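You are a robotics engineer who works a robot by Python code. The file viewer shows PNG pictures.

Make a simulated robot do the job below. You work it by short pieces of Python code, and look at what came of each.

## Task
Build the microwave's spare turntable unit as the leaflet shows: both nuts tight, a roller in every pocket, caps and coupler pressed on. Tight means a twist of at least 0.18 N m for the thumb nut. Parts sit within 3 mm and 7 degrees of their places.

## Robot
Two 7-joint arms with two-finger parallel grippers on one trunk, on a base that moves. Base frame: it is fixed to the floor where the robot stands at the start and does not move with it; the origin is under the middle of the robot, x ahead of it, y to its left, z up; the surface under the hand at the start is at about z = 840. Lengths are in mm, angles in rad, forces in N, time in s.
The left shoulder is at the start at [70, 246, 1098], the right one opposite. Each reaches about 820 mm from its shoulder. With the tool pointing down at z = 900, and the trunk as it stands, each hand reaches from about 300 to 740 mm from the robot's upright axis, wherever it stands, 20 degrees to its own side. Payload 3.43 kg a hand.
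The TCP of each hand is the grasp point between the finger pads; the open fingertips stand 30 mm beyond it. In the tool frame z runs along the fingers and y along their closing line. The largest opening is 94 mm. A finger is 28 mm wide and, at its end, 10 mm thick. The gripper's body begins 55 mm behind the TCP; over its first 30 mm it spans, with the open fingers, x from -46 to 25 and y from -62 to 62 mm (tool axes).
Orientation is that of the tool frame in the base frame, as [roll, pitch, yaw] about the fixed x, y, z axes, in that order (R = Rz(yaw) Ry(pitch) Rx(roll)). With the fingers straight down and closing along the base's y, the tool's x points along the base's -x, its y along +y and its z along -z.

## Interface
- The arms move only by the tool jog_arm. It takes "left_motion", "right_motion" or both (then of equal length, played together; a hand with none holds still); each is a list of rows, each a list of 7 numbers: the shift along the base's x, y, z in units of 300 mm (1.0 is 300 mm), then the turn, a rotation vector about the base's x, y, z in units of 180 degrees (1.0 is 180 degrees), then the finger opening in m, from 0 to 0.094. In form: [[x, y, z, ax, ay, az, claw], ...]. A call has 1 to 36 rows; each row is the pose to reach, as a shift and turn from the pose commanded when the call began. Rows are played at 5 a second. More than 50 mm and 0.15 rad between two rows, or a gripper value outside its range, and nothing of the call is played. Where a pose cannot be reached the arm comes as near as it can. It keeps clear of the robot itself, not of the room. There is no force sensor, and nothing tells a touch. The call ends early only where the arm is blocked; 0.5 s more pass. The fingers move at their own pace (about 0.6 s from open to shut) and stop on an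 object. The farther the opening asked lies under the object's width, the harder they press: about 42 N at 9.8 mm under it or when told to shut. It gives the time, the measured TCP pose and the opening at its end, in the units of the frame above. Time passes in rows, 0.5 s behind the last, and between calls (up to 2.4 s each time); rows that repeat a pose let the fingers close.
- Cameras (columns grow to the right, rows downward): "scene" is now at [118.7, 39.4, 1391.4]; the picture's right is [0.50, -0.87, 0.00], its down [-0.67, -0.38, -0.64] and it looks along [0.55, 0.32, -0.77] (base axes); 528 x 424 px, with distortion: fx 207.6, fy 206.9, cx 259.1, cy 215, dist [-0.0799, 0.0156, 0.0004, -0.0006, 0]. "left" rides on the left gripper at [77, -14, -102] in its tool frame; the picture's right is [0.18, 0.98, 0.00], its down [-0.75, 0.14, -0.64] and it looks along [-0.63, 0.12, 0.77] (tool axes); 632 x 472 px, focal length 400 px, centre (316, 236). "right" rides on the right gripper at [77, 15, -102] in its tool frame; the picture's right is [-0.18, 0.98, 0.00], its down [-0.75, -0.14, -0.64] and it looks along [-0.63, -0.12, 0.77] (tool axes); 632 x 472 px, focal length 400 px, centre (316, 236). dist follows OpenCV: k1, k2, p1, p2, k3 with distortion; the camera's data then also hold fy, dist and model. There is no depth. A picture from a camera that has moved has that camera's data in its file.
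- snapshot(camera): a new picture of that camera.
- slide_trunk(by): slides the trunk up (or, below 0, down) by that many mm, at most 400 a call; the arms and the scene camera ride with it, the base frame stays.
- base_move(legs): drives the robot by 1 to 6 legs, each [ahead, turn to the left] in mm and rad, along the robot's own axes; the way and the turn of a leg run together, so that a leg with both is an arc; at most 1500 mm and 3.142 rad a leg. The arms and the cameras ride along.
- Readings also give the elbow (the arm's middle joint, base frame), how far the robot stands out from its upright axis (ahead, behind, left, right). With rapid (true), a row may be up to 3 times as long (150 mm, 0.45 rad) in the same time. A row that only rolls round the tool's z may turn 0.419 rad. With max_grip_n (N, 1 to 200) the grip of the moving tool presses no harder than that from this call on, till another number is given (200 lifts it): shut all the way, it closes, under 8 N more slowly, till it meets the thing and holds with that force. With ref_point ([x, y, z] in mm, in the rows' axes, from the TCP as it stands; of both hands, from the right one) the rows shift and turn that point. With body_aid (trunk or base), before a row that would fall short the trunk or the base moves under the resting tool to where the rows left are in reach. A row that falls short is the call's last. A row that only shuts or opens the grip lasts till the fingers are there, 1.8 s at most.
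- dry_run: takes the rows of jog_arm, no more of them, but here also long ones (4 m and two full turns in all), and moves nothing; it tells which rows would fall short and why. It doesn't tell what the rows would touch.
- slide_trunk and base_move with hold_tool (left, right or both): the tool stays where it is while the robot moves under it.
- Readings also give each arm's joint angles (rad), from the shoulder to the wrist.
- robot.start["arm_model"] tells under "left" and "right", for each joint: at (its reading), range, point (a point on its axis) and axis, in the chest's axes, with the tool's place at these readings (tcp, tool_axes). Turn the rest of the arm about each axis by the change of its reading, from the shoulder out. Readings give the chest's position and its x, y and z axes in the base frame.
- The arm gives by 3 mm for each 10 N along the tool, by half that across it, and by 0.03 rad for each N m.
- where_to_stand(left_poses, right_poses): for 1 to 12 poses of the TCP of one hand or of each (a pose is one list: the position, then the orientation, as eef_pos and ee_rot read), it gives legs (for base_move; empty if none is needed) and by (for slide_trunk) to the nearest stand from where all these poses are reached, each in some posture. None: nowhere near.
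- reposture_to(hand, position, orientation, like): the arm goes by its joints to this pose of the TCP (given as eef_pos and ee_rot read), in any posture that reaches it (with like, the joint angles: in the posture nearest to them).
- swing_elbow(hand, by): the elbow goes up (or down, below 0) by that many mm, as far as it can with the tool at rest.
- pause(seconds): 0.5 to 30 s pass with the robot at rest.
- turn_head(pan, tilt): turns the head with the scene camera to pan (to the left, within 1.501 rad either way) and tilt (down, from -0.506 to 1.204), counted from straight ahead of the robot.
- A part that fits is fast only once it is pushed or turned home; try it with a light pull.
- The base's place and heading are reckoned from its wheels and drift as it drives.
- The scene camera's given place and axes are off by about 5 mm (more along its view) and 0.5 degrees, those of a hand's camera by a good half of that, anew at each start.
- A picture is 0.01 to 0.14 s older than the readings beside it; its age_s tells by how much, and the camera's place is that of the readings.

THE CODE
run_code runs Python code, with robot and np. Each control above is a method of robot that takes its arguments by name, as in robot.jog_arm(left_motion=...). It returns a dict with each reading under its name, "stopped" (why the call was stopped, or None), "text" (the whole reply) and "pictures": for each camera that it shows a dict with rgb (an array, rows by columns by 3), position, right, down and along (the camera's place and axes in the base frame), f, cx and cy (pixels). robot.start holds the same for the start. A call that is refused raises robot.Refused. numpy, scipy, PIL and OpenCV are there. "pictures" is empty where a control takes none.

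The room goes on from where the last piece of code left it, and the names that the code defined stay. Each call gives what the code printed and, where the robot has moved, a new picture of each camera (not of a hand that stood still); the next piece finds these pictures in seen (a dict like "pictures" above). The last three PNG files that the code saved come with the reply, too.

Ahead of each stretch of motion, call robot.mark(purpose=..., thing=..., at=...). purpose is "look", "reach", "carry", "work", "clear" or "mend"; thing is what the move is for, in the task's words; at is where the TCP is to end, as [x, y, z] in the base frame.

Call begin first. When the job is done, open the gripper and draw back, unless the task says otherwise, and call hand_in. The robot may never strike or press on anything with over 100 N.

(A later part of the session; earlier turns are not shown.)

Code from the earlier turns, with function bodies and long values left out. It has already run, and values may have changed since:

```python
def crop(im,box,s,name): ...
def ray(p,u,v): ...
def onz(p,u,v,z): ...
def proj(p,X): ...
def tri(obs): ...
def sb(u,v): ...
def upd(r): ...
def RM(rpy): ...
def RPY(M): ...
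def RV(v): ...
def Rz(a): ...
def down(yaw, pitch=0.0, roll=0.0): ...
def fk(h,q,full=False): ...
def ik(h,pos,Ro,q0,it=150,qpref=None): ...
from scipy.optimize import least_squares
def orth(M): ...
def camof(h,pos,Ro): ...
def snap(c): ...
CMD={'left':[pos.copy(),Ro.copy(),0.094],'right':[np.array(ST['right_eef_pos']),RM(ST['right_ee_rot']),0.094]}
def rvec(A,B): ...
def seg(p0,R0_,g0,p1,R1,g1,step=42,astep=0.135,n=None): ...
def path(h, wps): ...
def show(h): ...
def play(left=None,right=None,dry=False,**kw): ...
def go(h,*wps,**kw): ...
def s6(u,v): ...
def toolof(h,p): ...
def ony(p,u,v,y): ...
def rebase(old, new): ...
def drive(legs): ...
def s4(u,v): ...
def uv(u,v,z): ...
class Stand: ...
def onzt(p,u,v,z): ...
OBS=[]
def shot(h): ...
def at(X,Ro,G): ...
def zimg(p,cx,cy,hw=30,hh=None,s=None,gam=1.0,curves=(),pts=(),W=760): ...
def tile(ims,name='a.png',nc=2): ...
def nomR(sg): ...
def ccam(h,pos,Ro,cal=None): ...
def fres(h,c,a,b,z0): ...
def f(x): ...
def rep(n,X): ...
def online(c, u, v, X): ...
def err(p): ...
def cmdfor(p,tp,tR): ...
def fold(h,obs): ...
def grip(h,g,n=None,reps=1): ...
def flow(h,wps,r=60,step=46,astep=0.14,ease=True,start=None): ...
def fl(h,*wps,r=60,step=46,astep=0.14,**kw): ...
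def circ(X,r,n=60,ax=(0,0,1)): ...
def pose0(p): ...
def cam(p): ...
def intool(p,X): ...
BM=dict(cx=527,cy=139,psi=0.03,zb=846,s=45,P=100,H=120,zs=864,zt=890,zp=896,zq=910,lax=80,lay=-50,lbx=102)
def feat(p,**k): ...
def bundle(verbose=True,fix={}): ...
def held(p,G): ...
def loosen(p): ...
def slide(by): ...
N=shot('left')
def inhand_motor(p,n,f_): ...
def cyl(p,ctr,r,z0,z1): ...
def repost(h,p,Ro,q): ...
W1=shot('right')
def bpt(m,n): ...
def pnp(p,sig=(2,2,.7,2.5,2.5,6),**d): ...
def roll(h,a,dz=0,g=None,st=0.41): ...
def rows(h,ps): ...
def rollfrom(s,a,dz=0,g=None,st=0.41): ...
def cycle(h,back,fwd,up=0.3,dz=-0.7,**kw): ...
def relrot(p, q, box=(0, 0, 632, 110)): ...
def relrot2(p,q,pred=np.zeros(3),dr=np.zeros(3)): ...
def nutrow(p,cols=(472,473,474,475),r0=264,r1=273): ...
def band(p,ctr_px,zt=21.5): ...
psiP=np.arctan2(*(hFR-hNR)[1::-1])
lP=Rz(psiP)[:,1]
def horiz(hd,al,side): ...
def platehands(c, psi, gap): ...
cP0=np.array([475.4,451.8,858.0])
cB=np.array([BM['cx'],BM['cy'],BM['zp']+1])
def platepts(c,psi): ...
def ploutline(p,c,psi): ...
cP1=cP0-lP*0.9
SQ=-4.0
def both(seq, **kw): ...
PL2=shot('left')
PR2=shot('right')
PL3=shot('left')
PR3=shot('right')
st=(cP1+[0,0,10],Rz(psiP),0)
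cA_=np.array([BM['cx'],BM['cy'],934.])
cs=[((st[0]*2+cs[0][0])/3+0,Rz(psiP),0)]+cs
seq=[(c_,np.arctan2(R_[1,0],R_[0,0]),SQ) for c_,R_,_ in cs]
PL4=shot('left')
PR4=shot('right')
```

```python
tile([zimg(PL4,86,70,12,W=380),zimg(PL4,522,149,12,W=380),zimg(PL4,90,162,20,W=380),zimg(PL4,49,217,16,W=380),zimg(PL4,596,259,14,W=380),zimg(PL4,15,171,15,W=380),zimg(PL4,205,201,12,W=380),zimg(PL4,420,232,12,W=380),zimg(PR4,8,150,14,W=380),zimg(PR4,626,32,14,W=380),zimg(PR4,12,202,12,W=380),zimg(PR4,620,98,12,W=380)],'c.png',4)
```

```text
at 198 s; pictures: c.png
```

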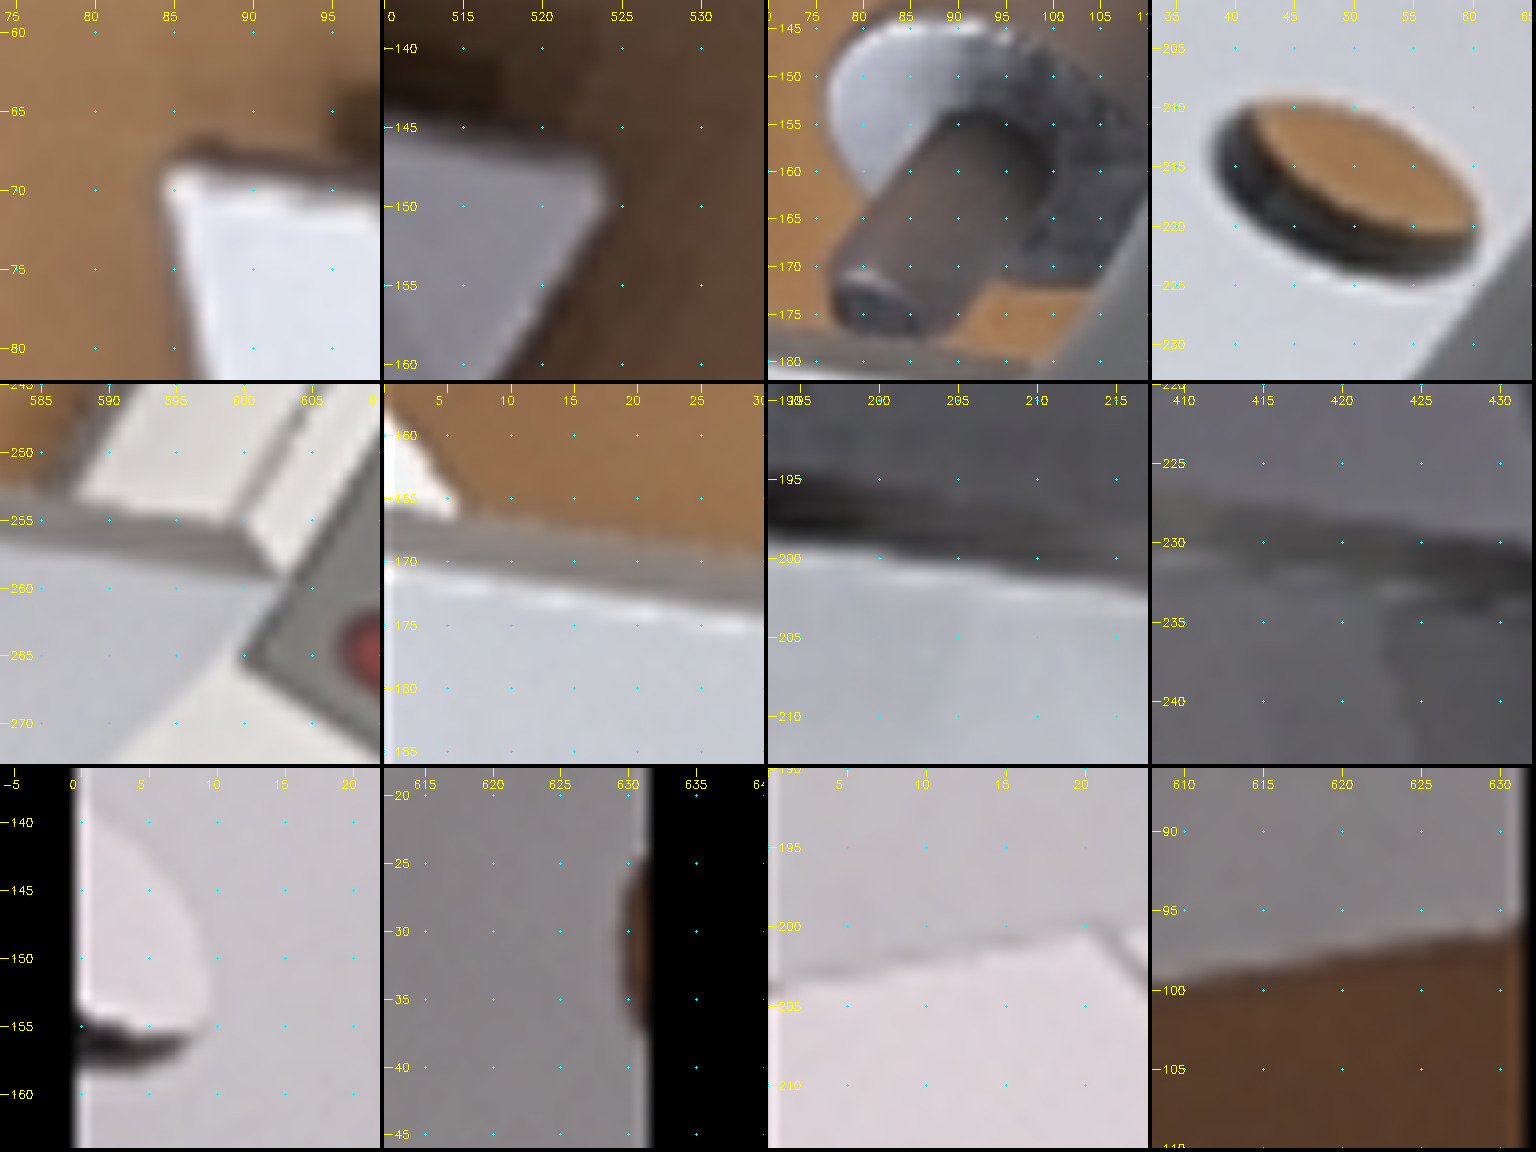

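```python
loosen(PL4);loosen(PR4)
pnp(PL4,sig=(2,2,1.,2.5,2.5,6),cNL=(84.4,69),cFL=(524,148.3),pNL2=(81.7,174),pNL1=(94,157.7))
def linedist(c,a,b,uv):
    A_,B_=proj(c,a),proj(c,b);t=(B_-A_)/np.linalg.norm(B_-A_);return (np.array(uv)-A_)@np.array([-t[1],t[0]])
def fitplate(p,z0,hole,corner,edges):
    c=cam(p)
    def f(x):
        d=platepts(x[:3],x[3]);return np.r_[(proj(c,d['hNL'])-hole)/.4,(proj(c,d['cFL'])-corner)/.4,[linedist(c,d['cNL'],d['cFL'],e)/.4 for e in edges],(x[2]-z0)/1.]
    s=least_squares(f,[BM['cx'],BM['cy'],z0,BM['psi']]);print('plate',s.x[:3],'psi %.4f'%s.x[3],'res',s.fun);return s.x
x=fitplate(PL4,932.5,(49.3,217.2),(603,259.2),[(15,172.3),(205,200.5),(420,232.5)])
d=platepts(x[:3],x[3])
for k in('NL','FL','NR','FR'):print(k,bpt(BM,'p'+k+'2')-d['h'+k])
c=cam(PL4);print('hole dia',np.linalg.norm(onz(c,37.8,214,x[2]+1)-onz(c,60.6,220.7,x[2]+1)))
c=cam(PR4);print('right edge',[Rz(BM['psi']).T@(onz(c,*e,x[2]+1)-cB) for e in((10,202.6),(620,97.5),(9.7,152),(629.3,31))])
```

```text
pnp fit-cmd [2.34 0.21 0.57] [ 1.19  2.17 -5.08] res {'cNL': [-0.9, -0.4], 'cFL': [0.0, 0.2], 'pNL2': [0.4, -0.0], 'pNL1': [0.5, 0.3]}
plate [528.64 140.36 933.46] psi 0.0515 res [ 0.07  0.08 -0.15  0.34 -0.14  0.09  0.57  0.96]
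NL [ -0.48  -0.49 -29.36]
FL [ -0.4   -1.6  -29.36]
NR [ -1.59  -0.56 -29.36]
FR [ -1.52  -1.68 -29.36]
hole dia 8.065280664193397
right edge [array([-108.79, -119.84,   41.13]), array([  96.67, -118.94,   41.13]), array([ -96.69, -102.16,   41.13]), array([  94.57, -100.22,   41.13])]
at 198 s; pictures: none, as the robot has not moved
```

```python
c1=cA_+[-1.0,-1.1,0];ps1=BM['psi']-0.005
both([(c1+[0,0,-z_],ps1,SQ) for z_ in(3,9,16,22,26,29,31.5)])
PL5=shot('left');PR5=shot('right')
tile([zimg(PL5,60,205,50,W=500),zimg(PR5,20,140,40,W=500),zimg(PR5,610,40,40,W=500)],'c.png',3)
```

```text
left at [520.9 272.6 919.7] err [-0.38  3.36 -0.64] roterr(mrad) [17.76  6.3  -1.11] w 91.8 q [1.269, 0.6, 1.525, 1.798, -1.358, -1.627, 0.234] elbow [403.7, 591.9, 1166.9] t 199.8
right at [532.4   3.1 920.4] err [ 0.39 -4.02  0.06] roterr(mrad) [-12.73  -7.08  -3.2 ] w 93.0 q [1.503, 0.88, 1.269, 1.819, 1.079, 1.4, -1.112] elbow [312.7, -237.9, 1222.2] t 199.8
78 left cam in tool(read) [  78.55  -12.77 -100.99] [-1.05  0.78  2.24] (cmd) [  80.13  -12.39 -102.09] [ 4.61 18.77  2.91]
79 right cam in tool(read) [  78.2    14.79 -100.19] [0.05 0.04 0.06] (cmd) [ 75.45  14.55 -99.64] [ -6.74 -12.97   2.72]
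at 200 s; pictures: scene, right, left, c.png
```

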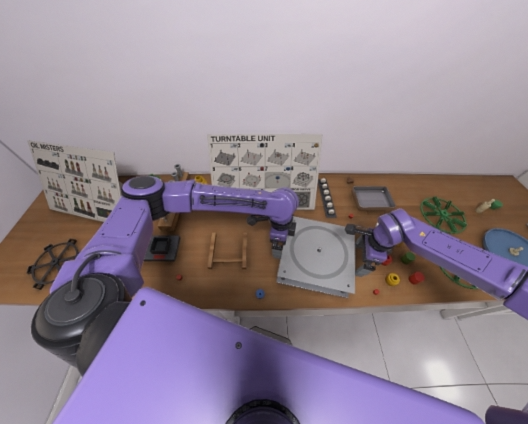

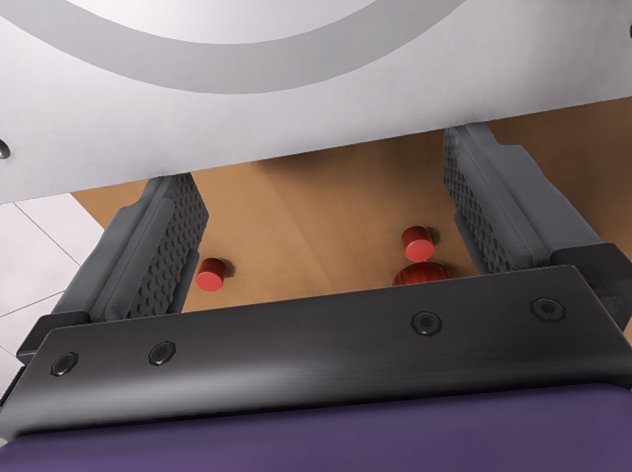

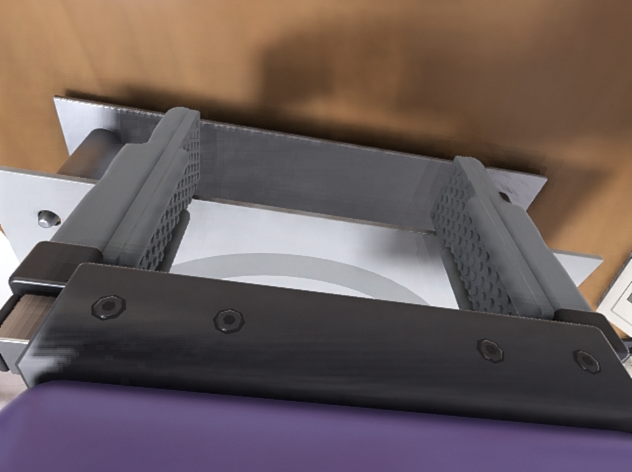

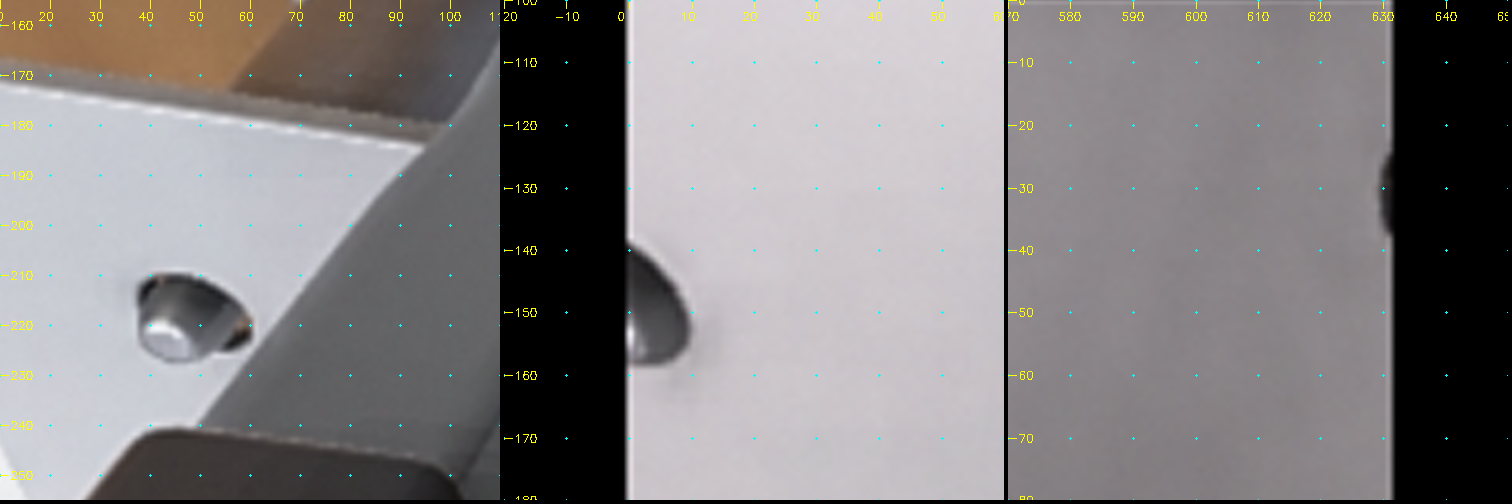

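```python
c2=c1+[0,0,-41.7]
seq=[(c1+[0,0,-z_],ps1,SQ) for z_ in(35,39,41.7,41.7)]
both(seq)
robot.mark(purpose='clear',thing='floor plate',at=platehands(c2,ps1,8)[0][0].tolist())
both([(c2,ps1,g_) for g_ in(-2,1,8)])
PL6=shot('left');PR6=shot('right')
tile([zimg(p,316,170,316,170,s=2.4,curves=ploutline(p,cB,BM['psi'])) for p in(PL6,PR6)],'c.png',1)
```

```text
left at [522.1 273.7 912.4] err [0.82 4.46 2.26] roterr(mrad) [12.97  1.12 -0.75] w 91.8 q [1.223, 0.595, 1.545, 1.78, -1.398, -1.616, 0.22] elbow [399.2, 591.9, 1156.9] t 200.8
right at [533.3   4.6 913. ] err [ 1.29 -2.52  2.86] roterr(mrad) [-11.68  -8.05  -1.27] w 93.0 q [1.478, 0.869, 1.262, 1.794, 1.077, 1.37, -1.11] elbow [315.4, -239.1, 1220.8] t 200.8
left at [520.5 280.4 910. ] err [-0.29 -0.83 -0.14] roterr(mrad) [ 0.93  1.63 -0.84] w 91.7 q [1.22, 0.628, 1.541, 1.806, -1.41, -1.593, 0.206] elbow [393.5, 596.5, 1160.5] t 202.0
right at [532.6  -4.2 909.7] err [ 0.1   0.67 -0.44] roterr(mrad) [-0.86 -3.62 -4.  ] w 93.0 q [1.477, 0.89, 1.26, 1.796, 1.091, 1.36, -1.129] elbow [313.7, -239.5, 1219.0] t 202.0
80 left cam in tool(read) [  77.48  -15.35 -101.81] [-0.3   0.06  2.03] (cmd) [  76.59  -15.44 -101.7 ] [1.35 1.06 2.74]
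81 right cam in tool(read) [  78.43   12.98 -102.68] [ 2.1   1.97 -0.99] (cmd) [  79.12   13.   -102.16] [-1.79  0.97  2.71]
at 202 s; pictures: scene, right, left, c.png
```

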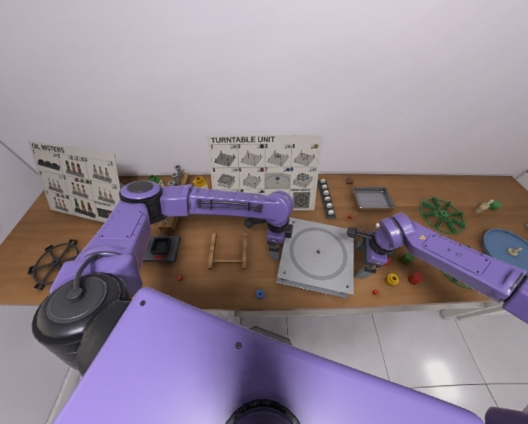

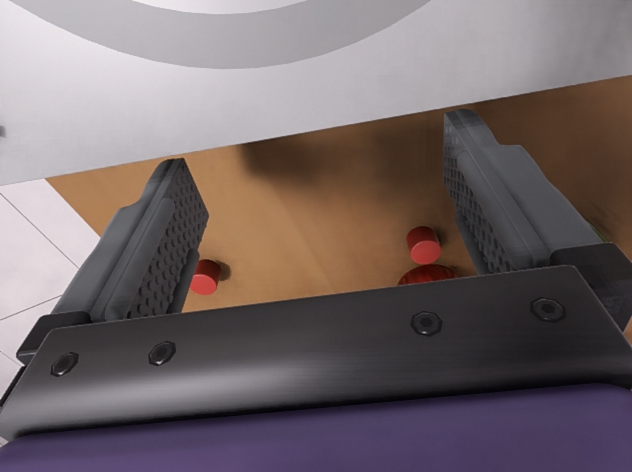

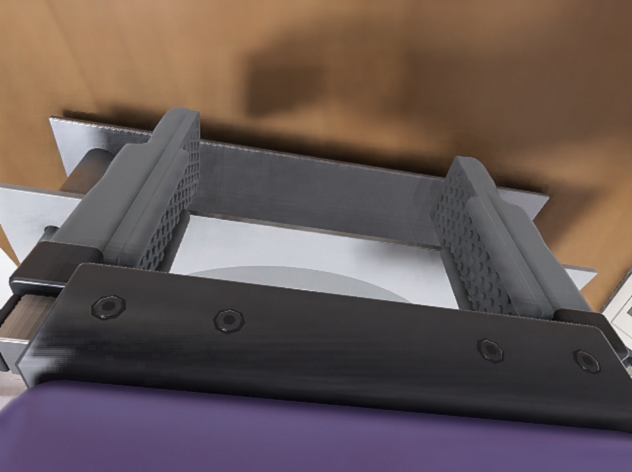

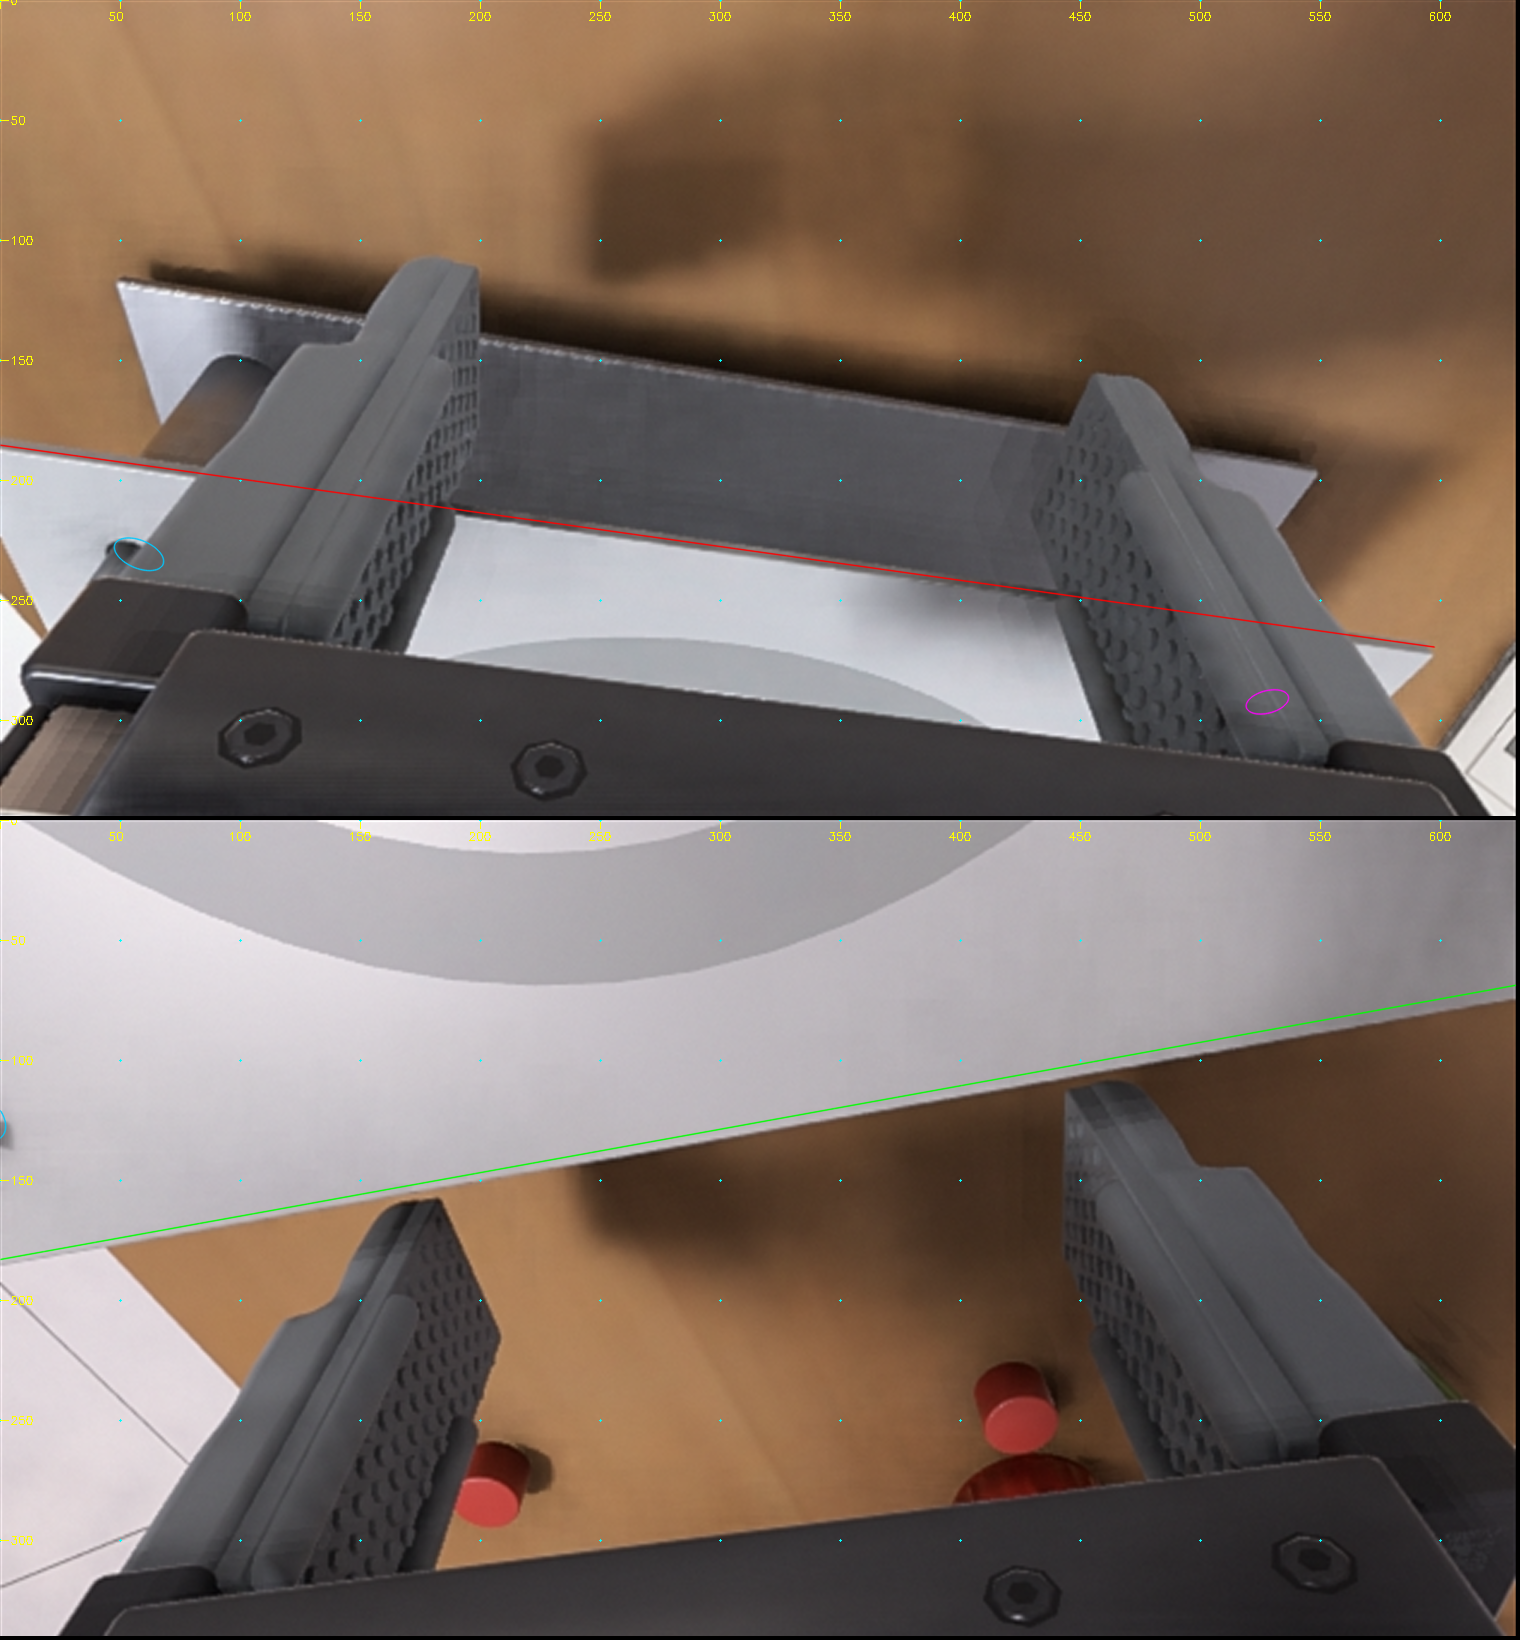

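```python
tile([zimg(PR4,218,247,22,W=380),zimg(PR4,404,218,22,W=380),zimg(PR6,205,277,22,W=380),zimg(PR6,423,245,22,W=380),zimg(N,297,205,22,W=380),zimg(OBS[1],251,145,12,W=380),zimg(OBS[1],133,36,14,W=380),zimg(OBS[1],105,48,26,W=380)],'c.png',4)
```

```text
at 202 s; pictures: c.png
```

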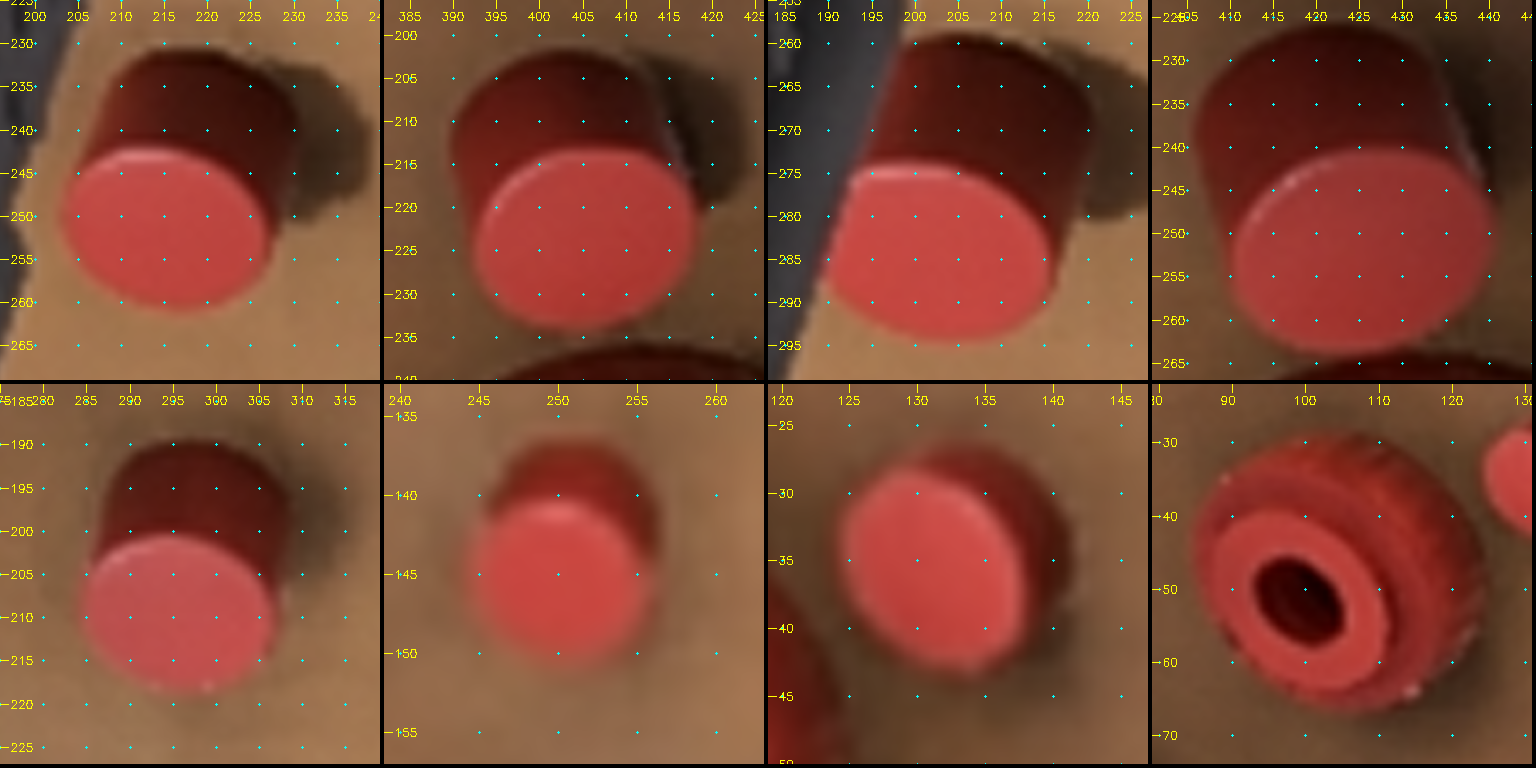

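```python
R1_=OBS[1];R1_['cp']=R1_['rp'].copy();R1_['cR']=R1_['rR'].copy()
cA2=tri([(cam(W1),91.4,30.8),(cam(PR4),215.2,251.5),(cam(PR6),202.5,284)]);print('A',cA2)
cB2=tri([(cam(W1),124.3,199.5),(cam(PR4),405.2,223.5),(cam(PR6),425.5,252),(cam(R1_),131,35.5)]);print('B',cB2)
zc=855
capA=onz(cam(PR6),202.5,284,zc);capB=onz(cam(PR6),425.5,252,zc);capC=onz(cam(R1_),250,145.3,zc);capL=onz(cam(N),295.8,209.6,zc);print(capA,capB,capC,capL)
print('collar',tri([(cam(W1),59,213),(cam(R1_),99,51.7)]))
tile([zimg(W1,95,27,30,curves=cyl(W1,cA2[0],7.5,840,cA2[0][2])),zimg(PR6,423,245,26,curves=cyl(PR6,cB2[0],7.5,840,cB2[0][2]))],'c.png')
```

```text
A (array([456.71, -76.42, 852.5 ]), [0.25, 0.43, 0.41])
B (array([579.66, -71.6 , 851.59]), [0.43, 0.61, 0.84, 1.38])
[458.46 -74.26 855.  ] [579.01 -67.81 855.  ] [750.28  17.89 855.  ] [320.11 576.37 855.  ]
collar (array([ 584.28, -110.14,  869.65]), [0.95, 0.95])
at 202 s; pictures: c.png
```

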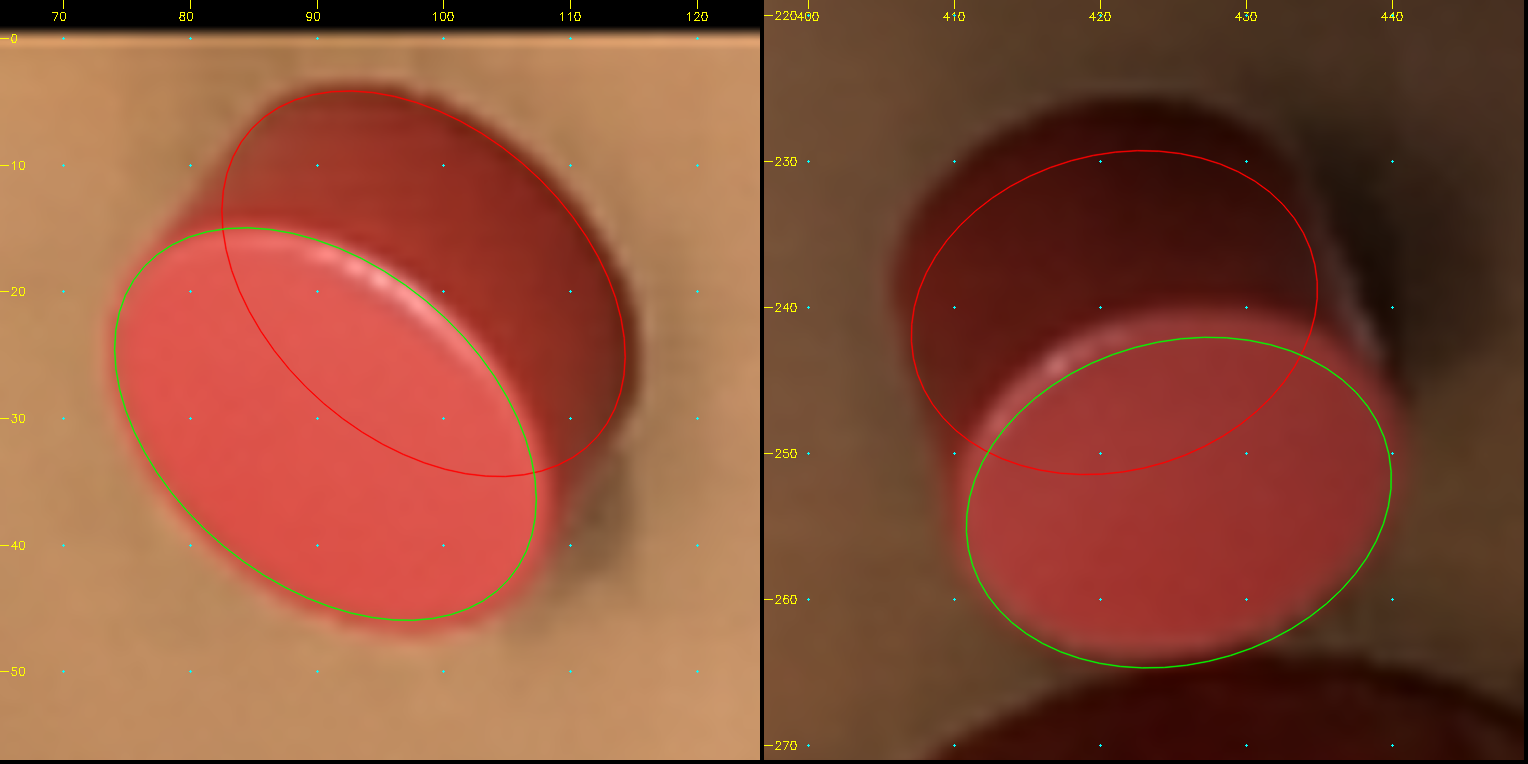

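```python
capA=np.array([457,-76,853.]);capB=np.array([579.5,-70,853]);capC=np.array([752,17.5,853]);capL=np.array([320.7,574.8,853])
RcL=down(-1.28);RcA=down(-1.3)
tilt=RV(np.array([-0.52,0.85,0])*0.14)
robot.mark(purpose='reach',thing='cap',at=[321,575,874])
p0=CMD['left'][0]
psL=flow('left',[dict(p=p0+[-8,35,35],r=20),dict(p=[425,500,935],R=RV(np.array([-0.52,0.85,0])*0.07)@RcL,g=.04,r=80),dict(p=capL+[6,4,55],R=tilt@RcL,g=.034)])
psL+=[(psL[-1][0],psL[-1][1],.034)]
p0=CMD['right'][0]
psR=flow('right',[dict(p=p0+[-10,-35,12],r=20),dict(p=capA+[0,0,58],R=RcA,g=.036)],step=22)
play(left=psL,right=psR,dry=True)
play(left=psL,right=psR)
CL1=shot('left');CA1=shot('right')
tile([zimg(p,*proj(cam(p),X),35,curves=cyl(p,X,8,840,853)) for p,X in((CL1,capL),(CA1,capA))],'c.png')
```

```text
11 rows; every row is in reach
left at [326.4 578.  908.4] err [-0.3 -0.8  0.4] roterr(mrad) [ 0.88 -1.13  3.05] w 34.2 q [1.134, 1.862, 1.344, 2.409, -1.491, -1.302, -0.279] elbow [110.2, 757.3, 1271.7] t 205.0
right at [457.2 -75.4 911.5] err [0.2 0.6 0.5] roterr(mrad) [ 4.28 -0.46  2.4 ] w 36.0 q [1.504, 1.203, 1.176, 2.068, 0.923, 1.4, -1.381] elbow [234.7, -290.8, 1234.6] t 205.0
82 left cam in tool(read) [  78.51  -14.19 -101.22] [-1.01 -1.47 -0.52] (cmd) [  77.77  -15.14 -101.51] [-2.45 -1.36 -3.57]
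83 right cam in tool(read) [  77.99   15.36 -102.66] [ 0.13  1.41 -1.18] (cmd) [  78.14   15.36 -103.5 ] [-1.46  5.41 -3.59]
at 205 s; pictures: scene, right, left, c.png
```

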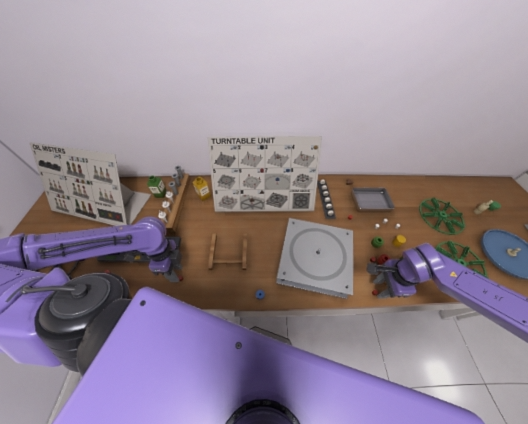

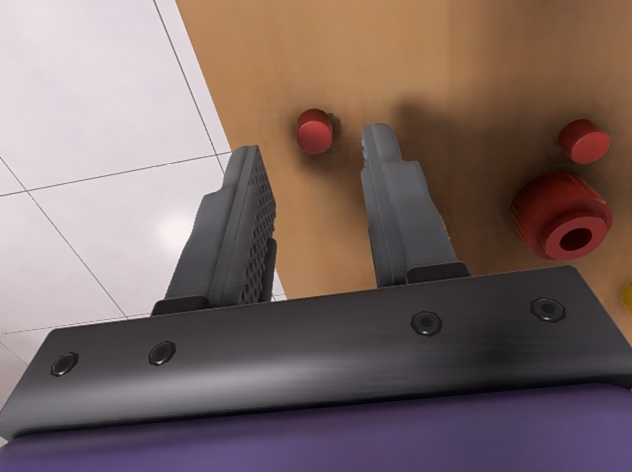

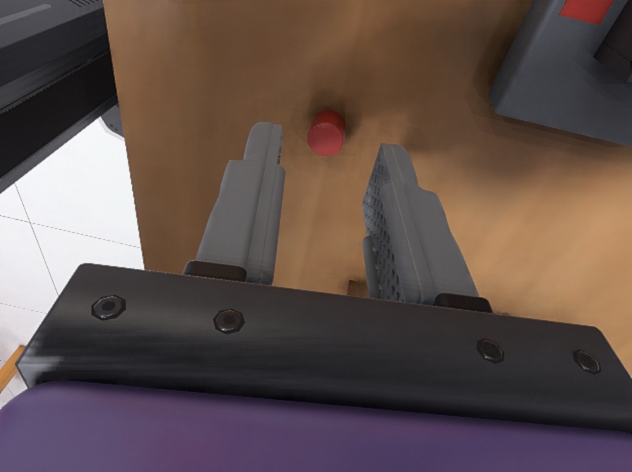

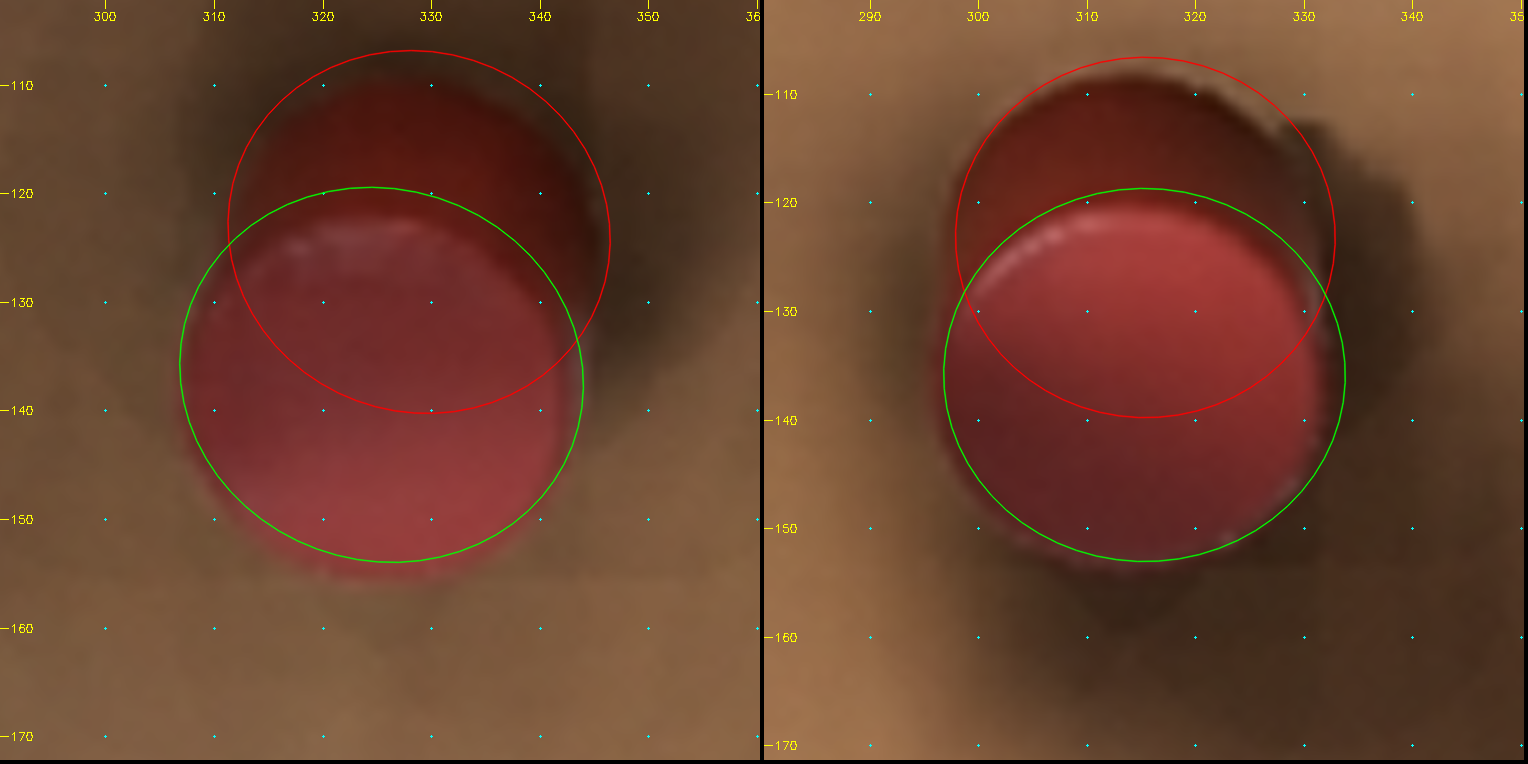

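```python
def corr(p,px,z):
    X=onz(cam(p),*px,z);return X-(pose0(p)[0]-p['cp'])*[1,1,0]
def descend(h,tp,Ro,g,up=18,step=26):
    ps=flow(h,[dict(p=tp+[0,0,up],R=Ro,g=g,r=9),dict(p=tp)],step=step);return ps+[ps[-1]]
tL=corr(CL1,(325.2,138.8),853)+[0,0,21];tA=corr(CA1,(313.8,137),853)+[0,0,21];print(tL,tA)
a=descend('left',tL,RcL,.034);b=descend('right',tA,RcA,.036);n=max(len(a),len(b));a+=[a[-1]]*(n-len(a));b+=[b[-1]]*(n-len(b))
play(left=a+[(tL,RcL,0.)],right=b+[(tA,RcA,0.)],max_grip_n=42)
CL2=shot('left');CA2=shot('right')
tile([zimg(p,*proj(cam(p),X),35,gam=.7,curves=cyl(p,X,8,840,853)) for p,X in((CL2,tL-[0,0,21]),(CA2,tA-[0,0,21]))],'c.png')
```

```text
[321.2  574.11 874.  ] [456.33 -76.78 874.  ]
left at [321.6 574.  873.8] err [ 0.4  -0.11 -0.2 ] roterr(mrad) [-0.5  -1.81  4.41] w 14.7 q [1.094, 1.812, 1.222, 2.429, -1.866, -1.15, -0.12] elbow [124.7, 754.5, 1264.1] t 206.7
right at [456.5 -76.  874. ] err [0.17 0.78 0.  ] roterr(mrad) [3.69 1.65 2.41] w 14.6 q [1.435, 1.154, 1.147, 2.002, 0.908, 1.297, -1.333] elbow [245.1, -289.4, 1223.7] t 206.7
84 left cam in tool(read) [  78.53  -13.34 -102.6 ] [3.37 1.18 0.92] (cmd) [  78.35  -13.5  -102.3 ] [ 1.77  0.17 -3.49]
85 right cam in tool(read) [  78.36   13.79 -100.7 ] [ 0.11  0.82 -2.39] (cmd) [  78.7    14.03 -101.  ] [ 0.7   4.82 -4.8 ]
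at 207 s; pictures: scene, right, left, c.png
```

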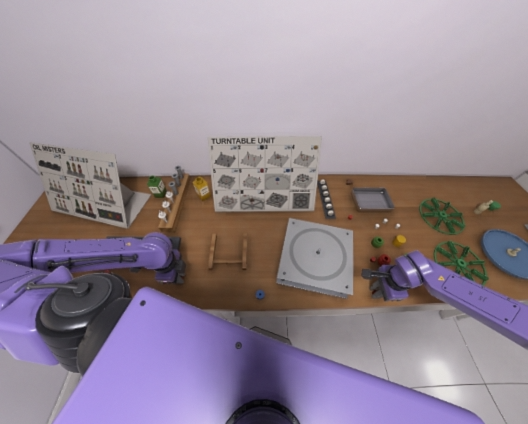

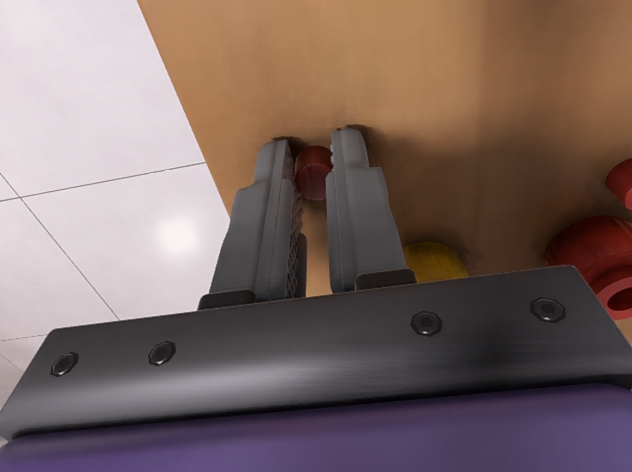

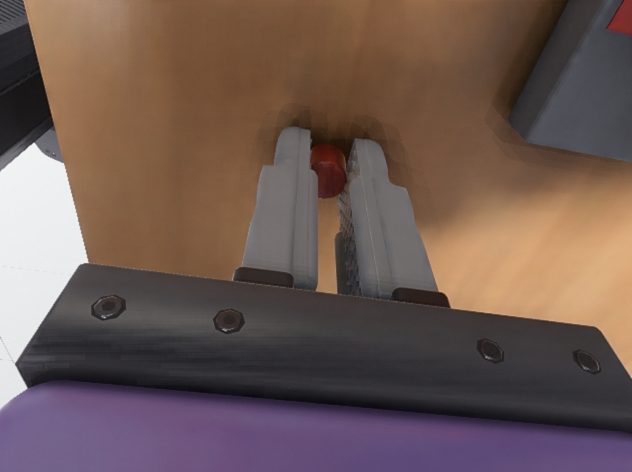

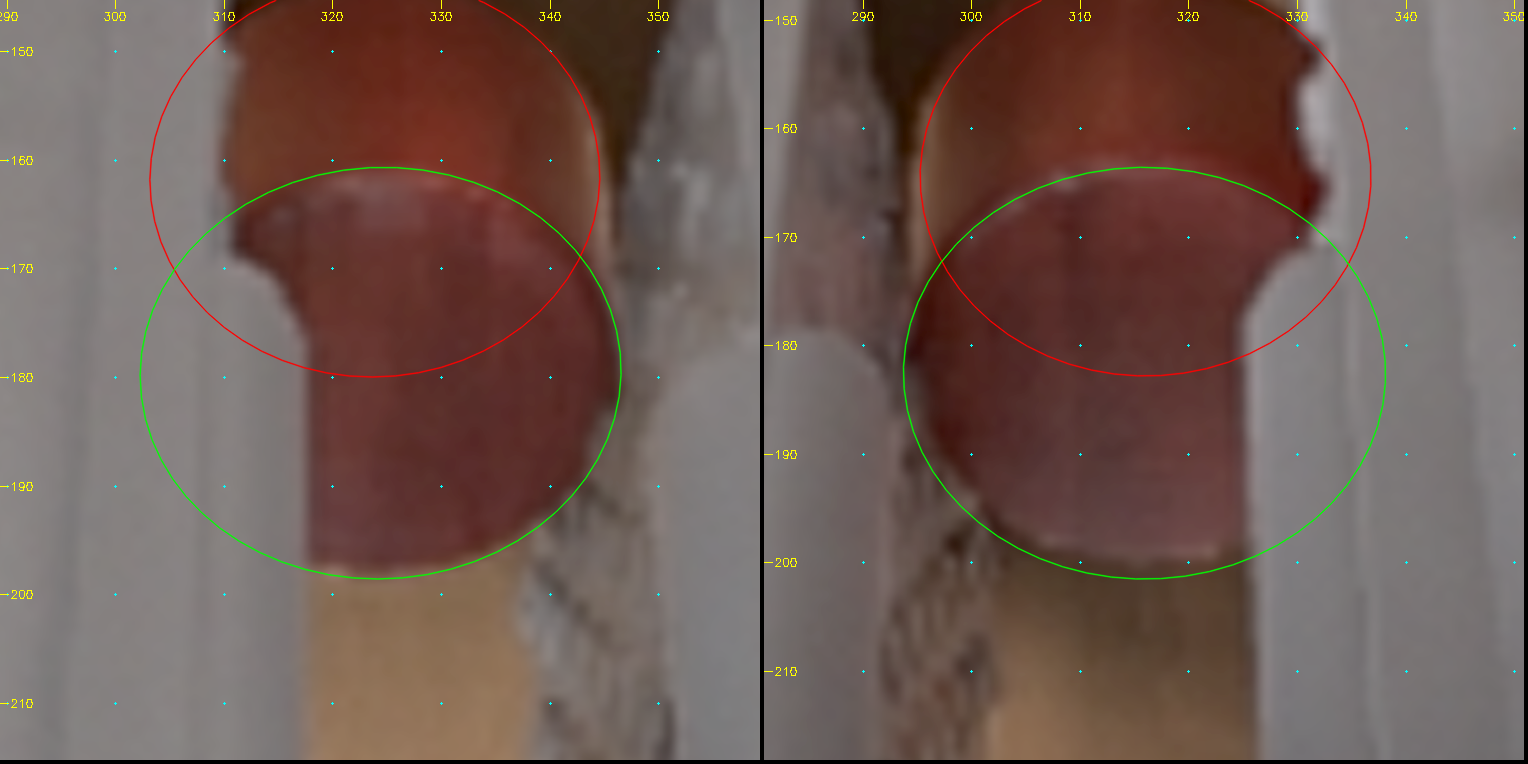

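```python
def inh(p,px,z):
    G=intool(p,onz(cam(p),*px,z));print('in hand',G);G[1]*=.3;return G
HL=inh(CL2,(325.2,179.9),853);HA=inh(CA2,(315.2,181.7),853)
sh=np.array([-0.8,-0.5,0])
tpL=at(bpt(BM,'pFL2')+sh+[0,0,13+18],RcL,HL);tpA=at(bpt(BM,'pNR2')+sh+[0,0,13+18],RcA,HA)
robot.mark(purpose='carry',thing='cap',at=(tpL-[0,0,29]).tolist())
p0=CMD['left'][0]
psL=flow('left',[dict(p=p0+[8,0,25],r=12),dict(p=[450,520,950],r=70),dict(p=tpL+[0,0,14],r=12),dict(p=tpL)])
p0=CMD['right'][0]
psR=flow('right',[dict(p=p0+[0,0,95],r=35),dict(p=tpA+[0,0,12],r=10),dict(p=tpA)],step=24)
play(left=psL,right=psR,dry=True)
play(left=psL,right=psR)
CL3=shot('left');CA3=shot('right')
def pinview(p,k,hw=32):
    X=bpt(BM,'p'+k+'2');c=cam(p);return zimg(p,*(proj(c,X)+[0,-3]),hw,gam=.8,pts=[proj(c,X)],curves=[proj(c,circ([X[0],X[1],BM['zp']+2],4))])
tile([pinview(CL3,'FL'),pinview(CA3,'NR')],'c.png')
```

```text
in hand [-0.08  0.01 21.07]
in hand [ 0.08 -0.01 20.75]
13 rows; every row is in reach
left at [620.5 243.3 957.6] err [-1.63 -0.05  0.43] roterr(mrad) [-0.5  -1.81  4.41] w 14.7 q [1.367, 0.321, 1.548, 1.302, -1.206, -1.726, 0.305] elbow [429.0, 513.3, 1197.8] t 210.0
right at [432.   35.5 956.9] err [0.45 1.29 0.05] roterr(mrad) [1.77 1.11 2.41] w 14.6 q [1.552, 0.97, 1.237, 2.218, 0.894, 1.546, -1.077] elbow [297.8, -260.3, 1242.4] t 210.0
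86 left cam in tool(read) [  78.23  -14.07 -101.7 ] [2.39 0.78 0.24] (cmd) [  78.68  -16.15 -102.03] [ 0.79 -0.23 -4.17]
87 right cam in tool(read) [  78.3    14.76 -102.55] [-2.19  1.05 -2.3 ] (cmd) [  79.26   15.41 -102.75] [-1.6   3.05 -4.71]
at 210 s; pictures: scene, right, left, c.png
```

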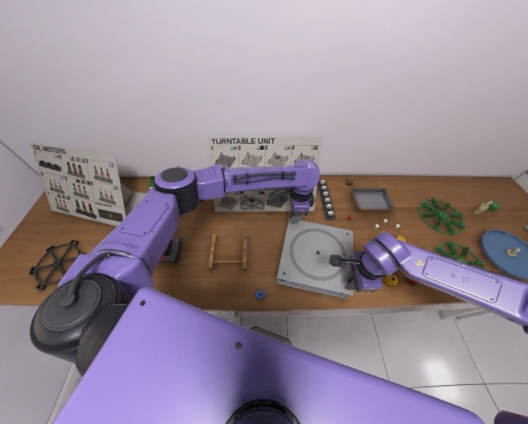

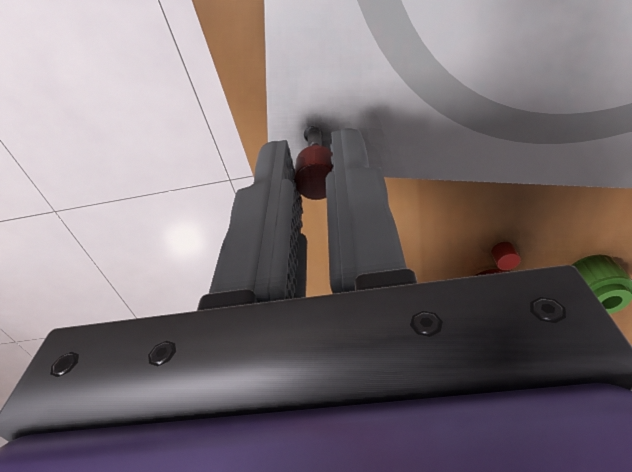

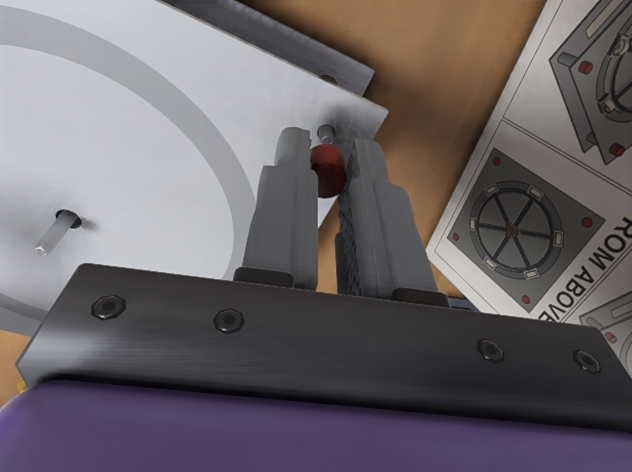

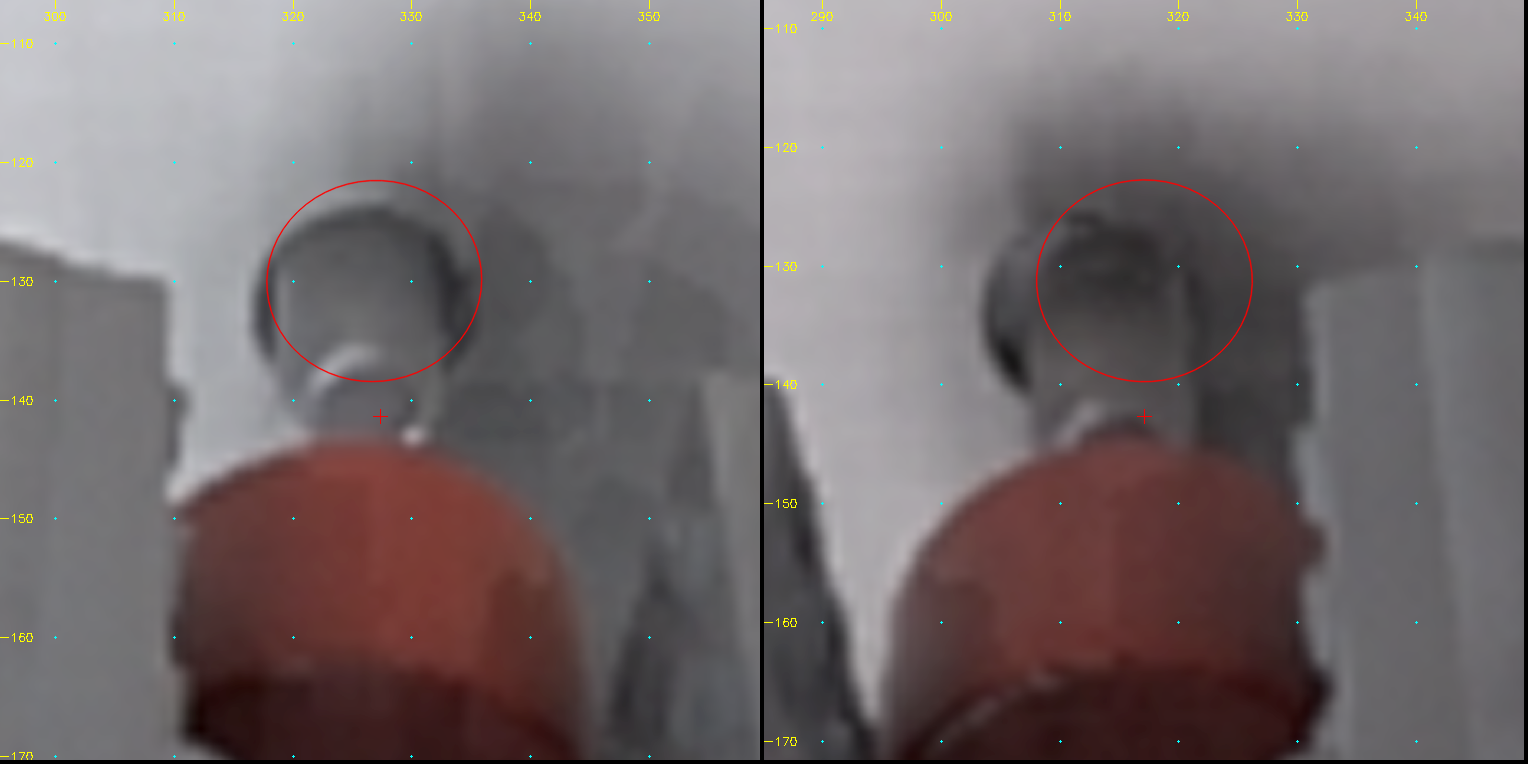

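```python
def offs(p,px,z,G):
    X=onz(cam(p),*px,z);d=X-held(p,G);print('target',X,'offset',d);return d
dL=offs(CL3,(326,140.8),BM['zq'],HL);dA=offs(CA3,(314.8,146.2),BM['zq'],HA)
def lower(h,d,zs,g=None):
    p,Rr,g0=CMD[h];return [(p+[d[0],d[1],-z_],Rr,g0 if g is None else g) for z_ in zs]
zs=(5,12,17,20,22)
play(left=lower('left',dL,zs),right=lower('right',dA,zs))
CL4=shot('left');CA4=shot('right')
tile([zimg(CL4,326,160,48,gam=.7),zimg(CA4,315,160,48,gam=.7)],'c.png')
```

```text
target [622.33 243.74 905.1 ] offset [  0.91   0.18 -31.15]
target [431.51  33.06 905.1 ] offset [ -0.1   -1.99 -31.13]
left at [620.9 242.6 934.2] err [-2.14 -0.93 -0.97] roterr(mrad) [-0.5  -1.81  4.41] w 14.7 q [1.337, 0.305, 1.525, 1.264, -1.244, -1.672, 0.267] elbow [428.7, 512.6, 1190.4] t 211.6
right at [431.2  33.4 935.4] err [-0.25  1.18  0.55] roterr(mrad) [5.62 2.18 2.41] w 14.6 q [1.51, 0.962, 1.211, 2.19, 0.864, 1.494, -1.058] elbow [299.1, -254.3, 1235.2] t 211.6
88 left cam in tool(read) [  78.39  -12.55 -103.3 ] [1.72 1.71 2.62] (cmd) [  78.16  -15.38 -102.23] [ 0.13  0.71 -1.79]
89 right cam in tool(read) [  77.88   14.01 -102.14] [-2.47 -0.79 -1.61] (cmd) [  78.51   13.96 -103.15] [-1.88  5.21 -4.01]
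at 212 s; pictures: scene, right, left, c.png
```

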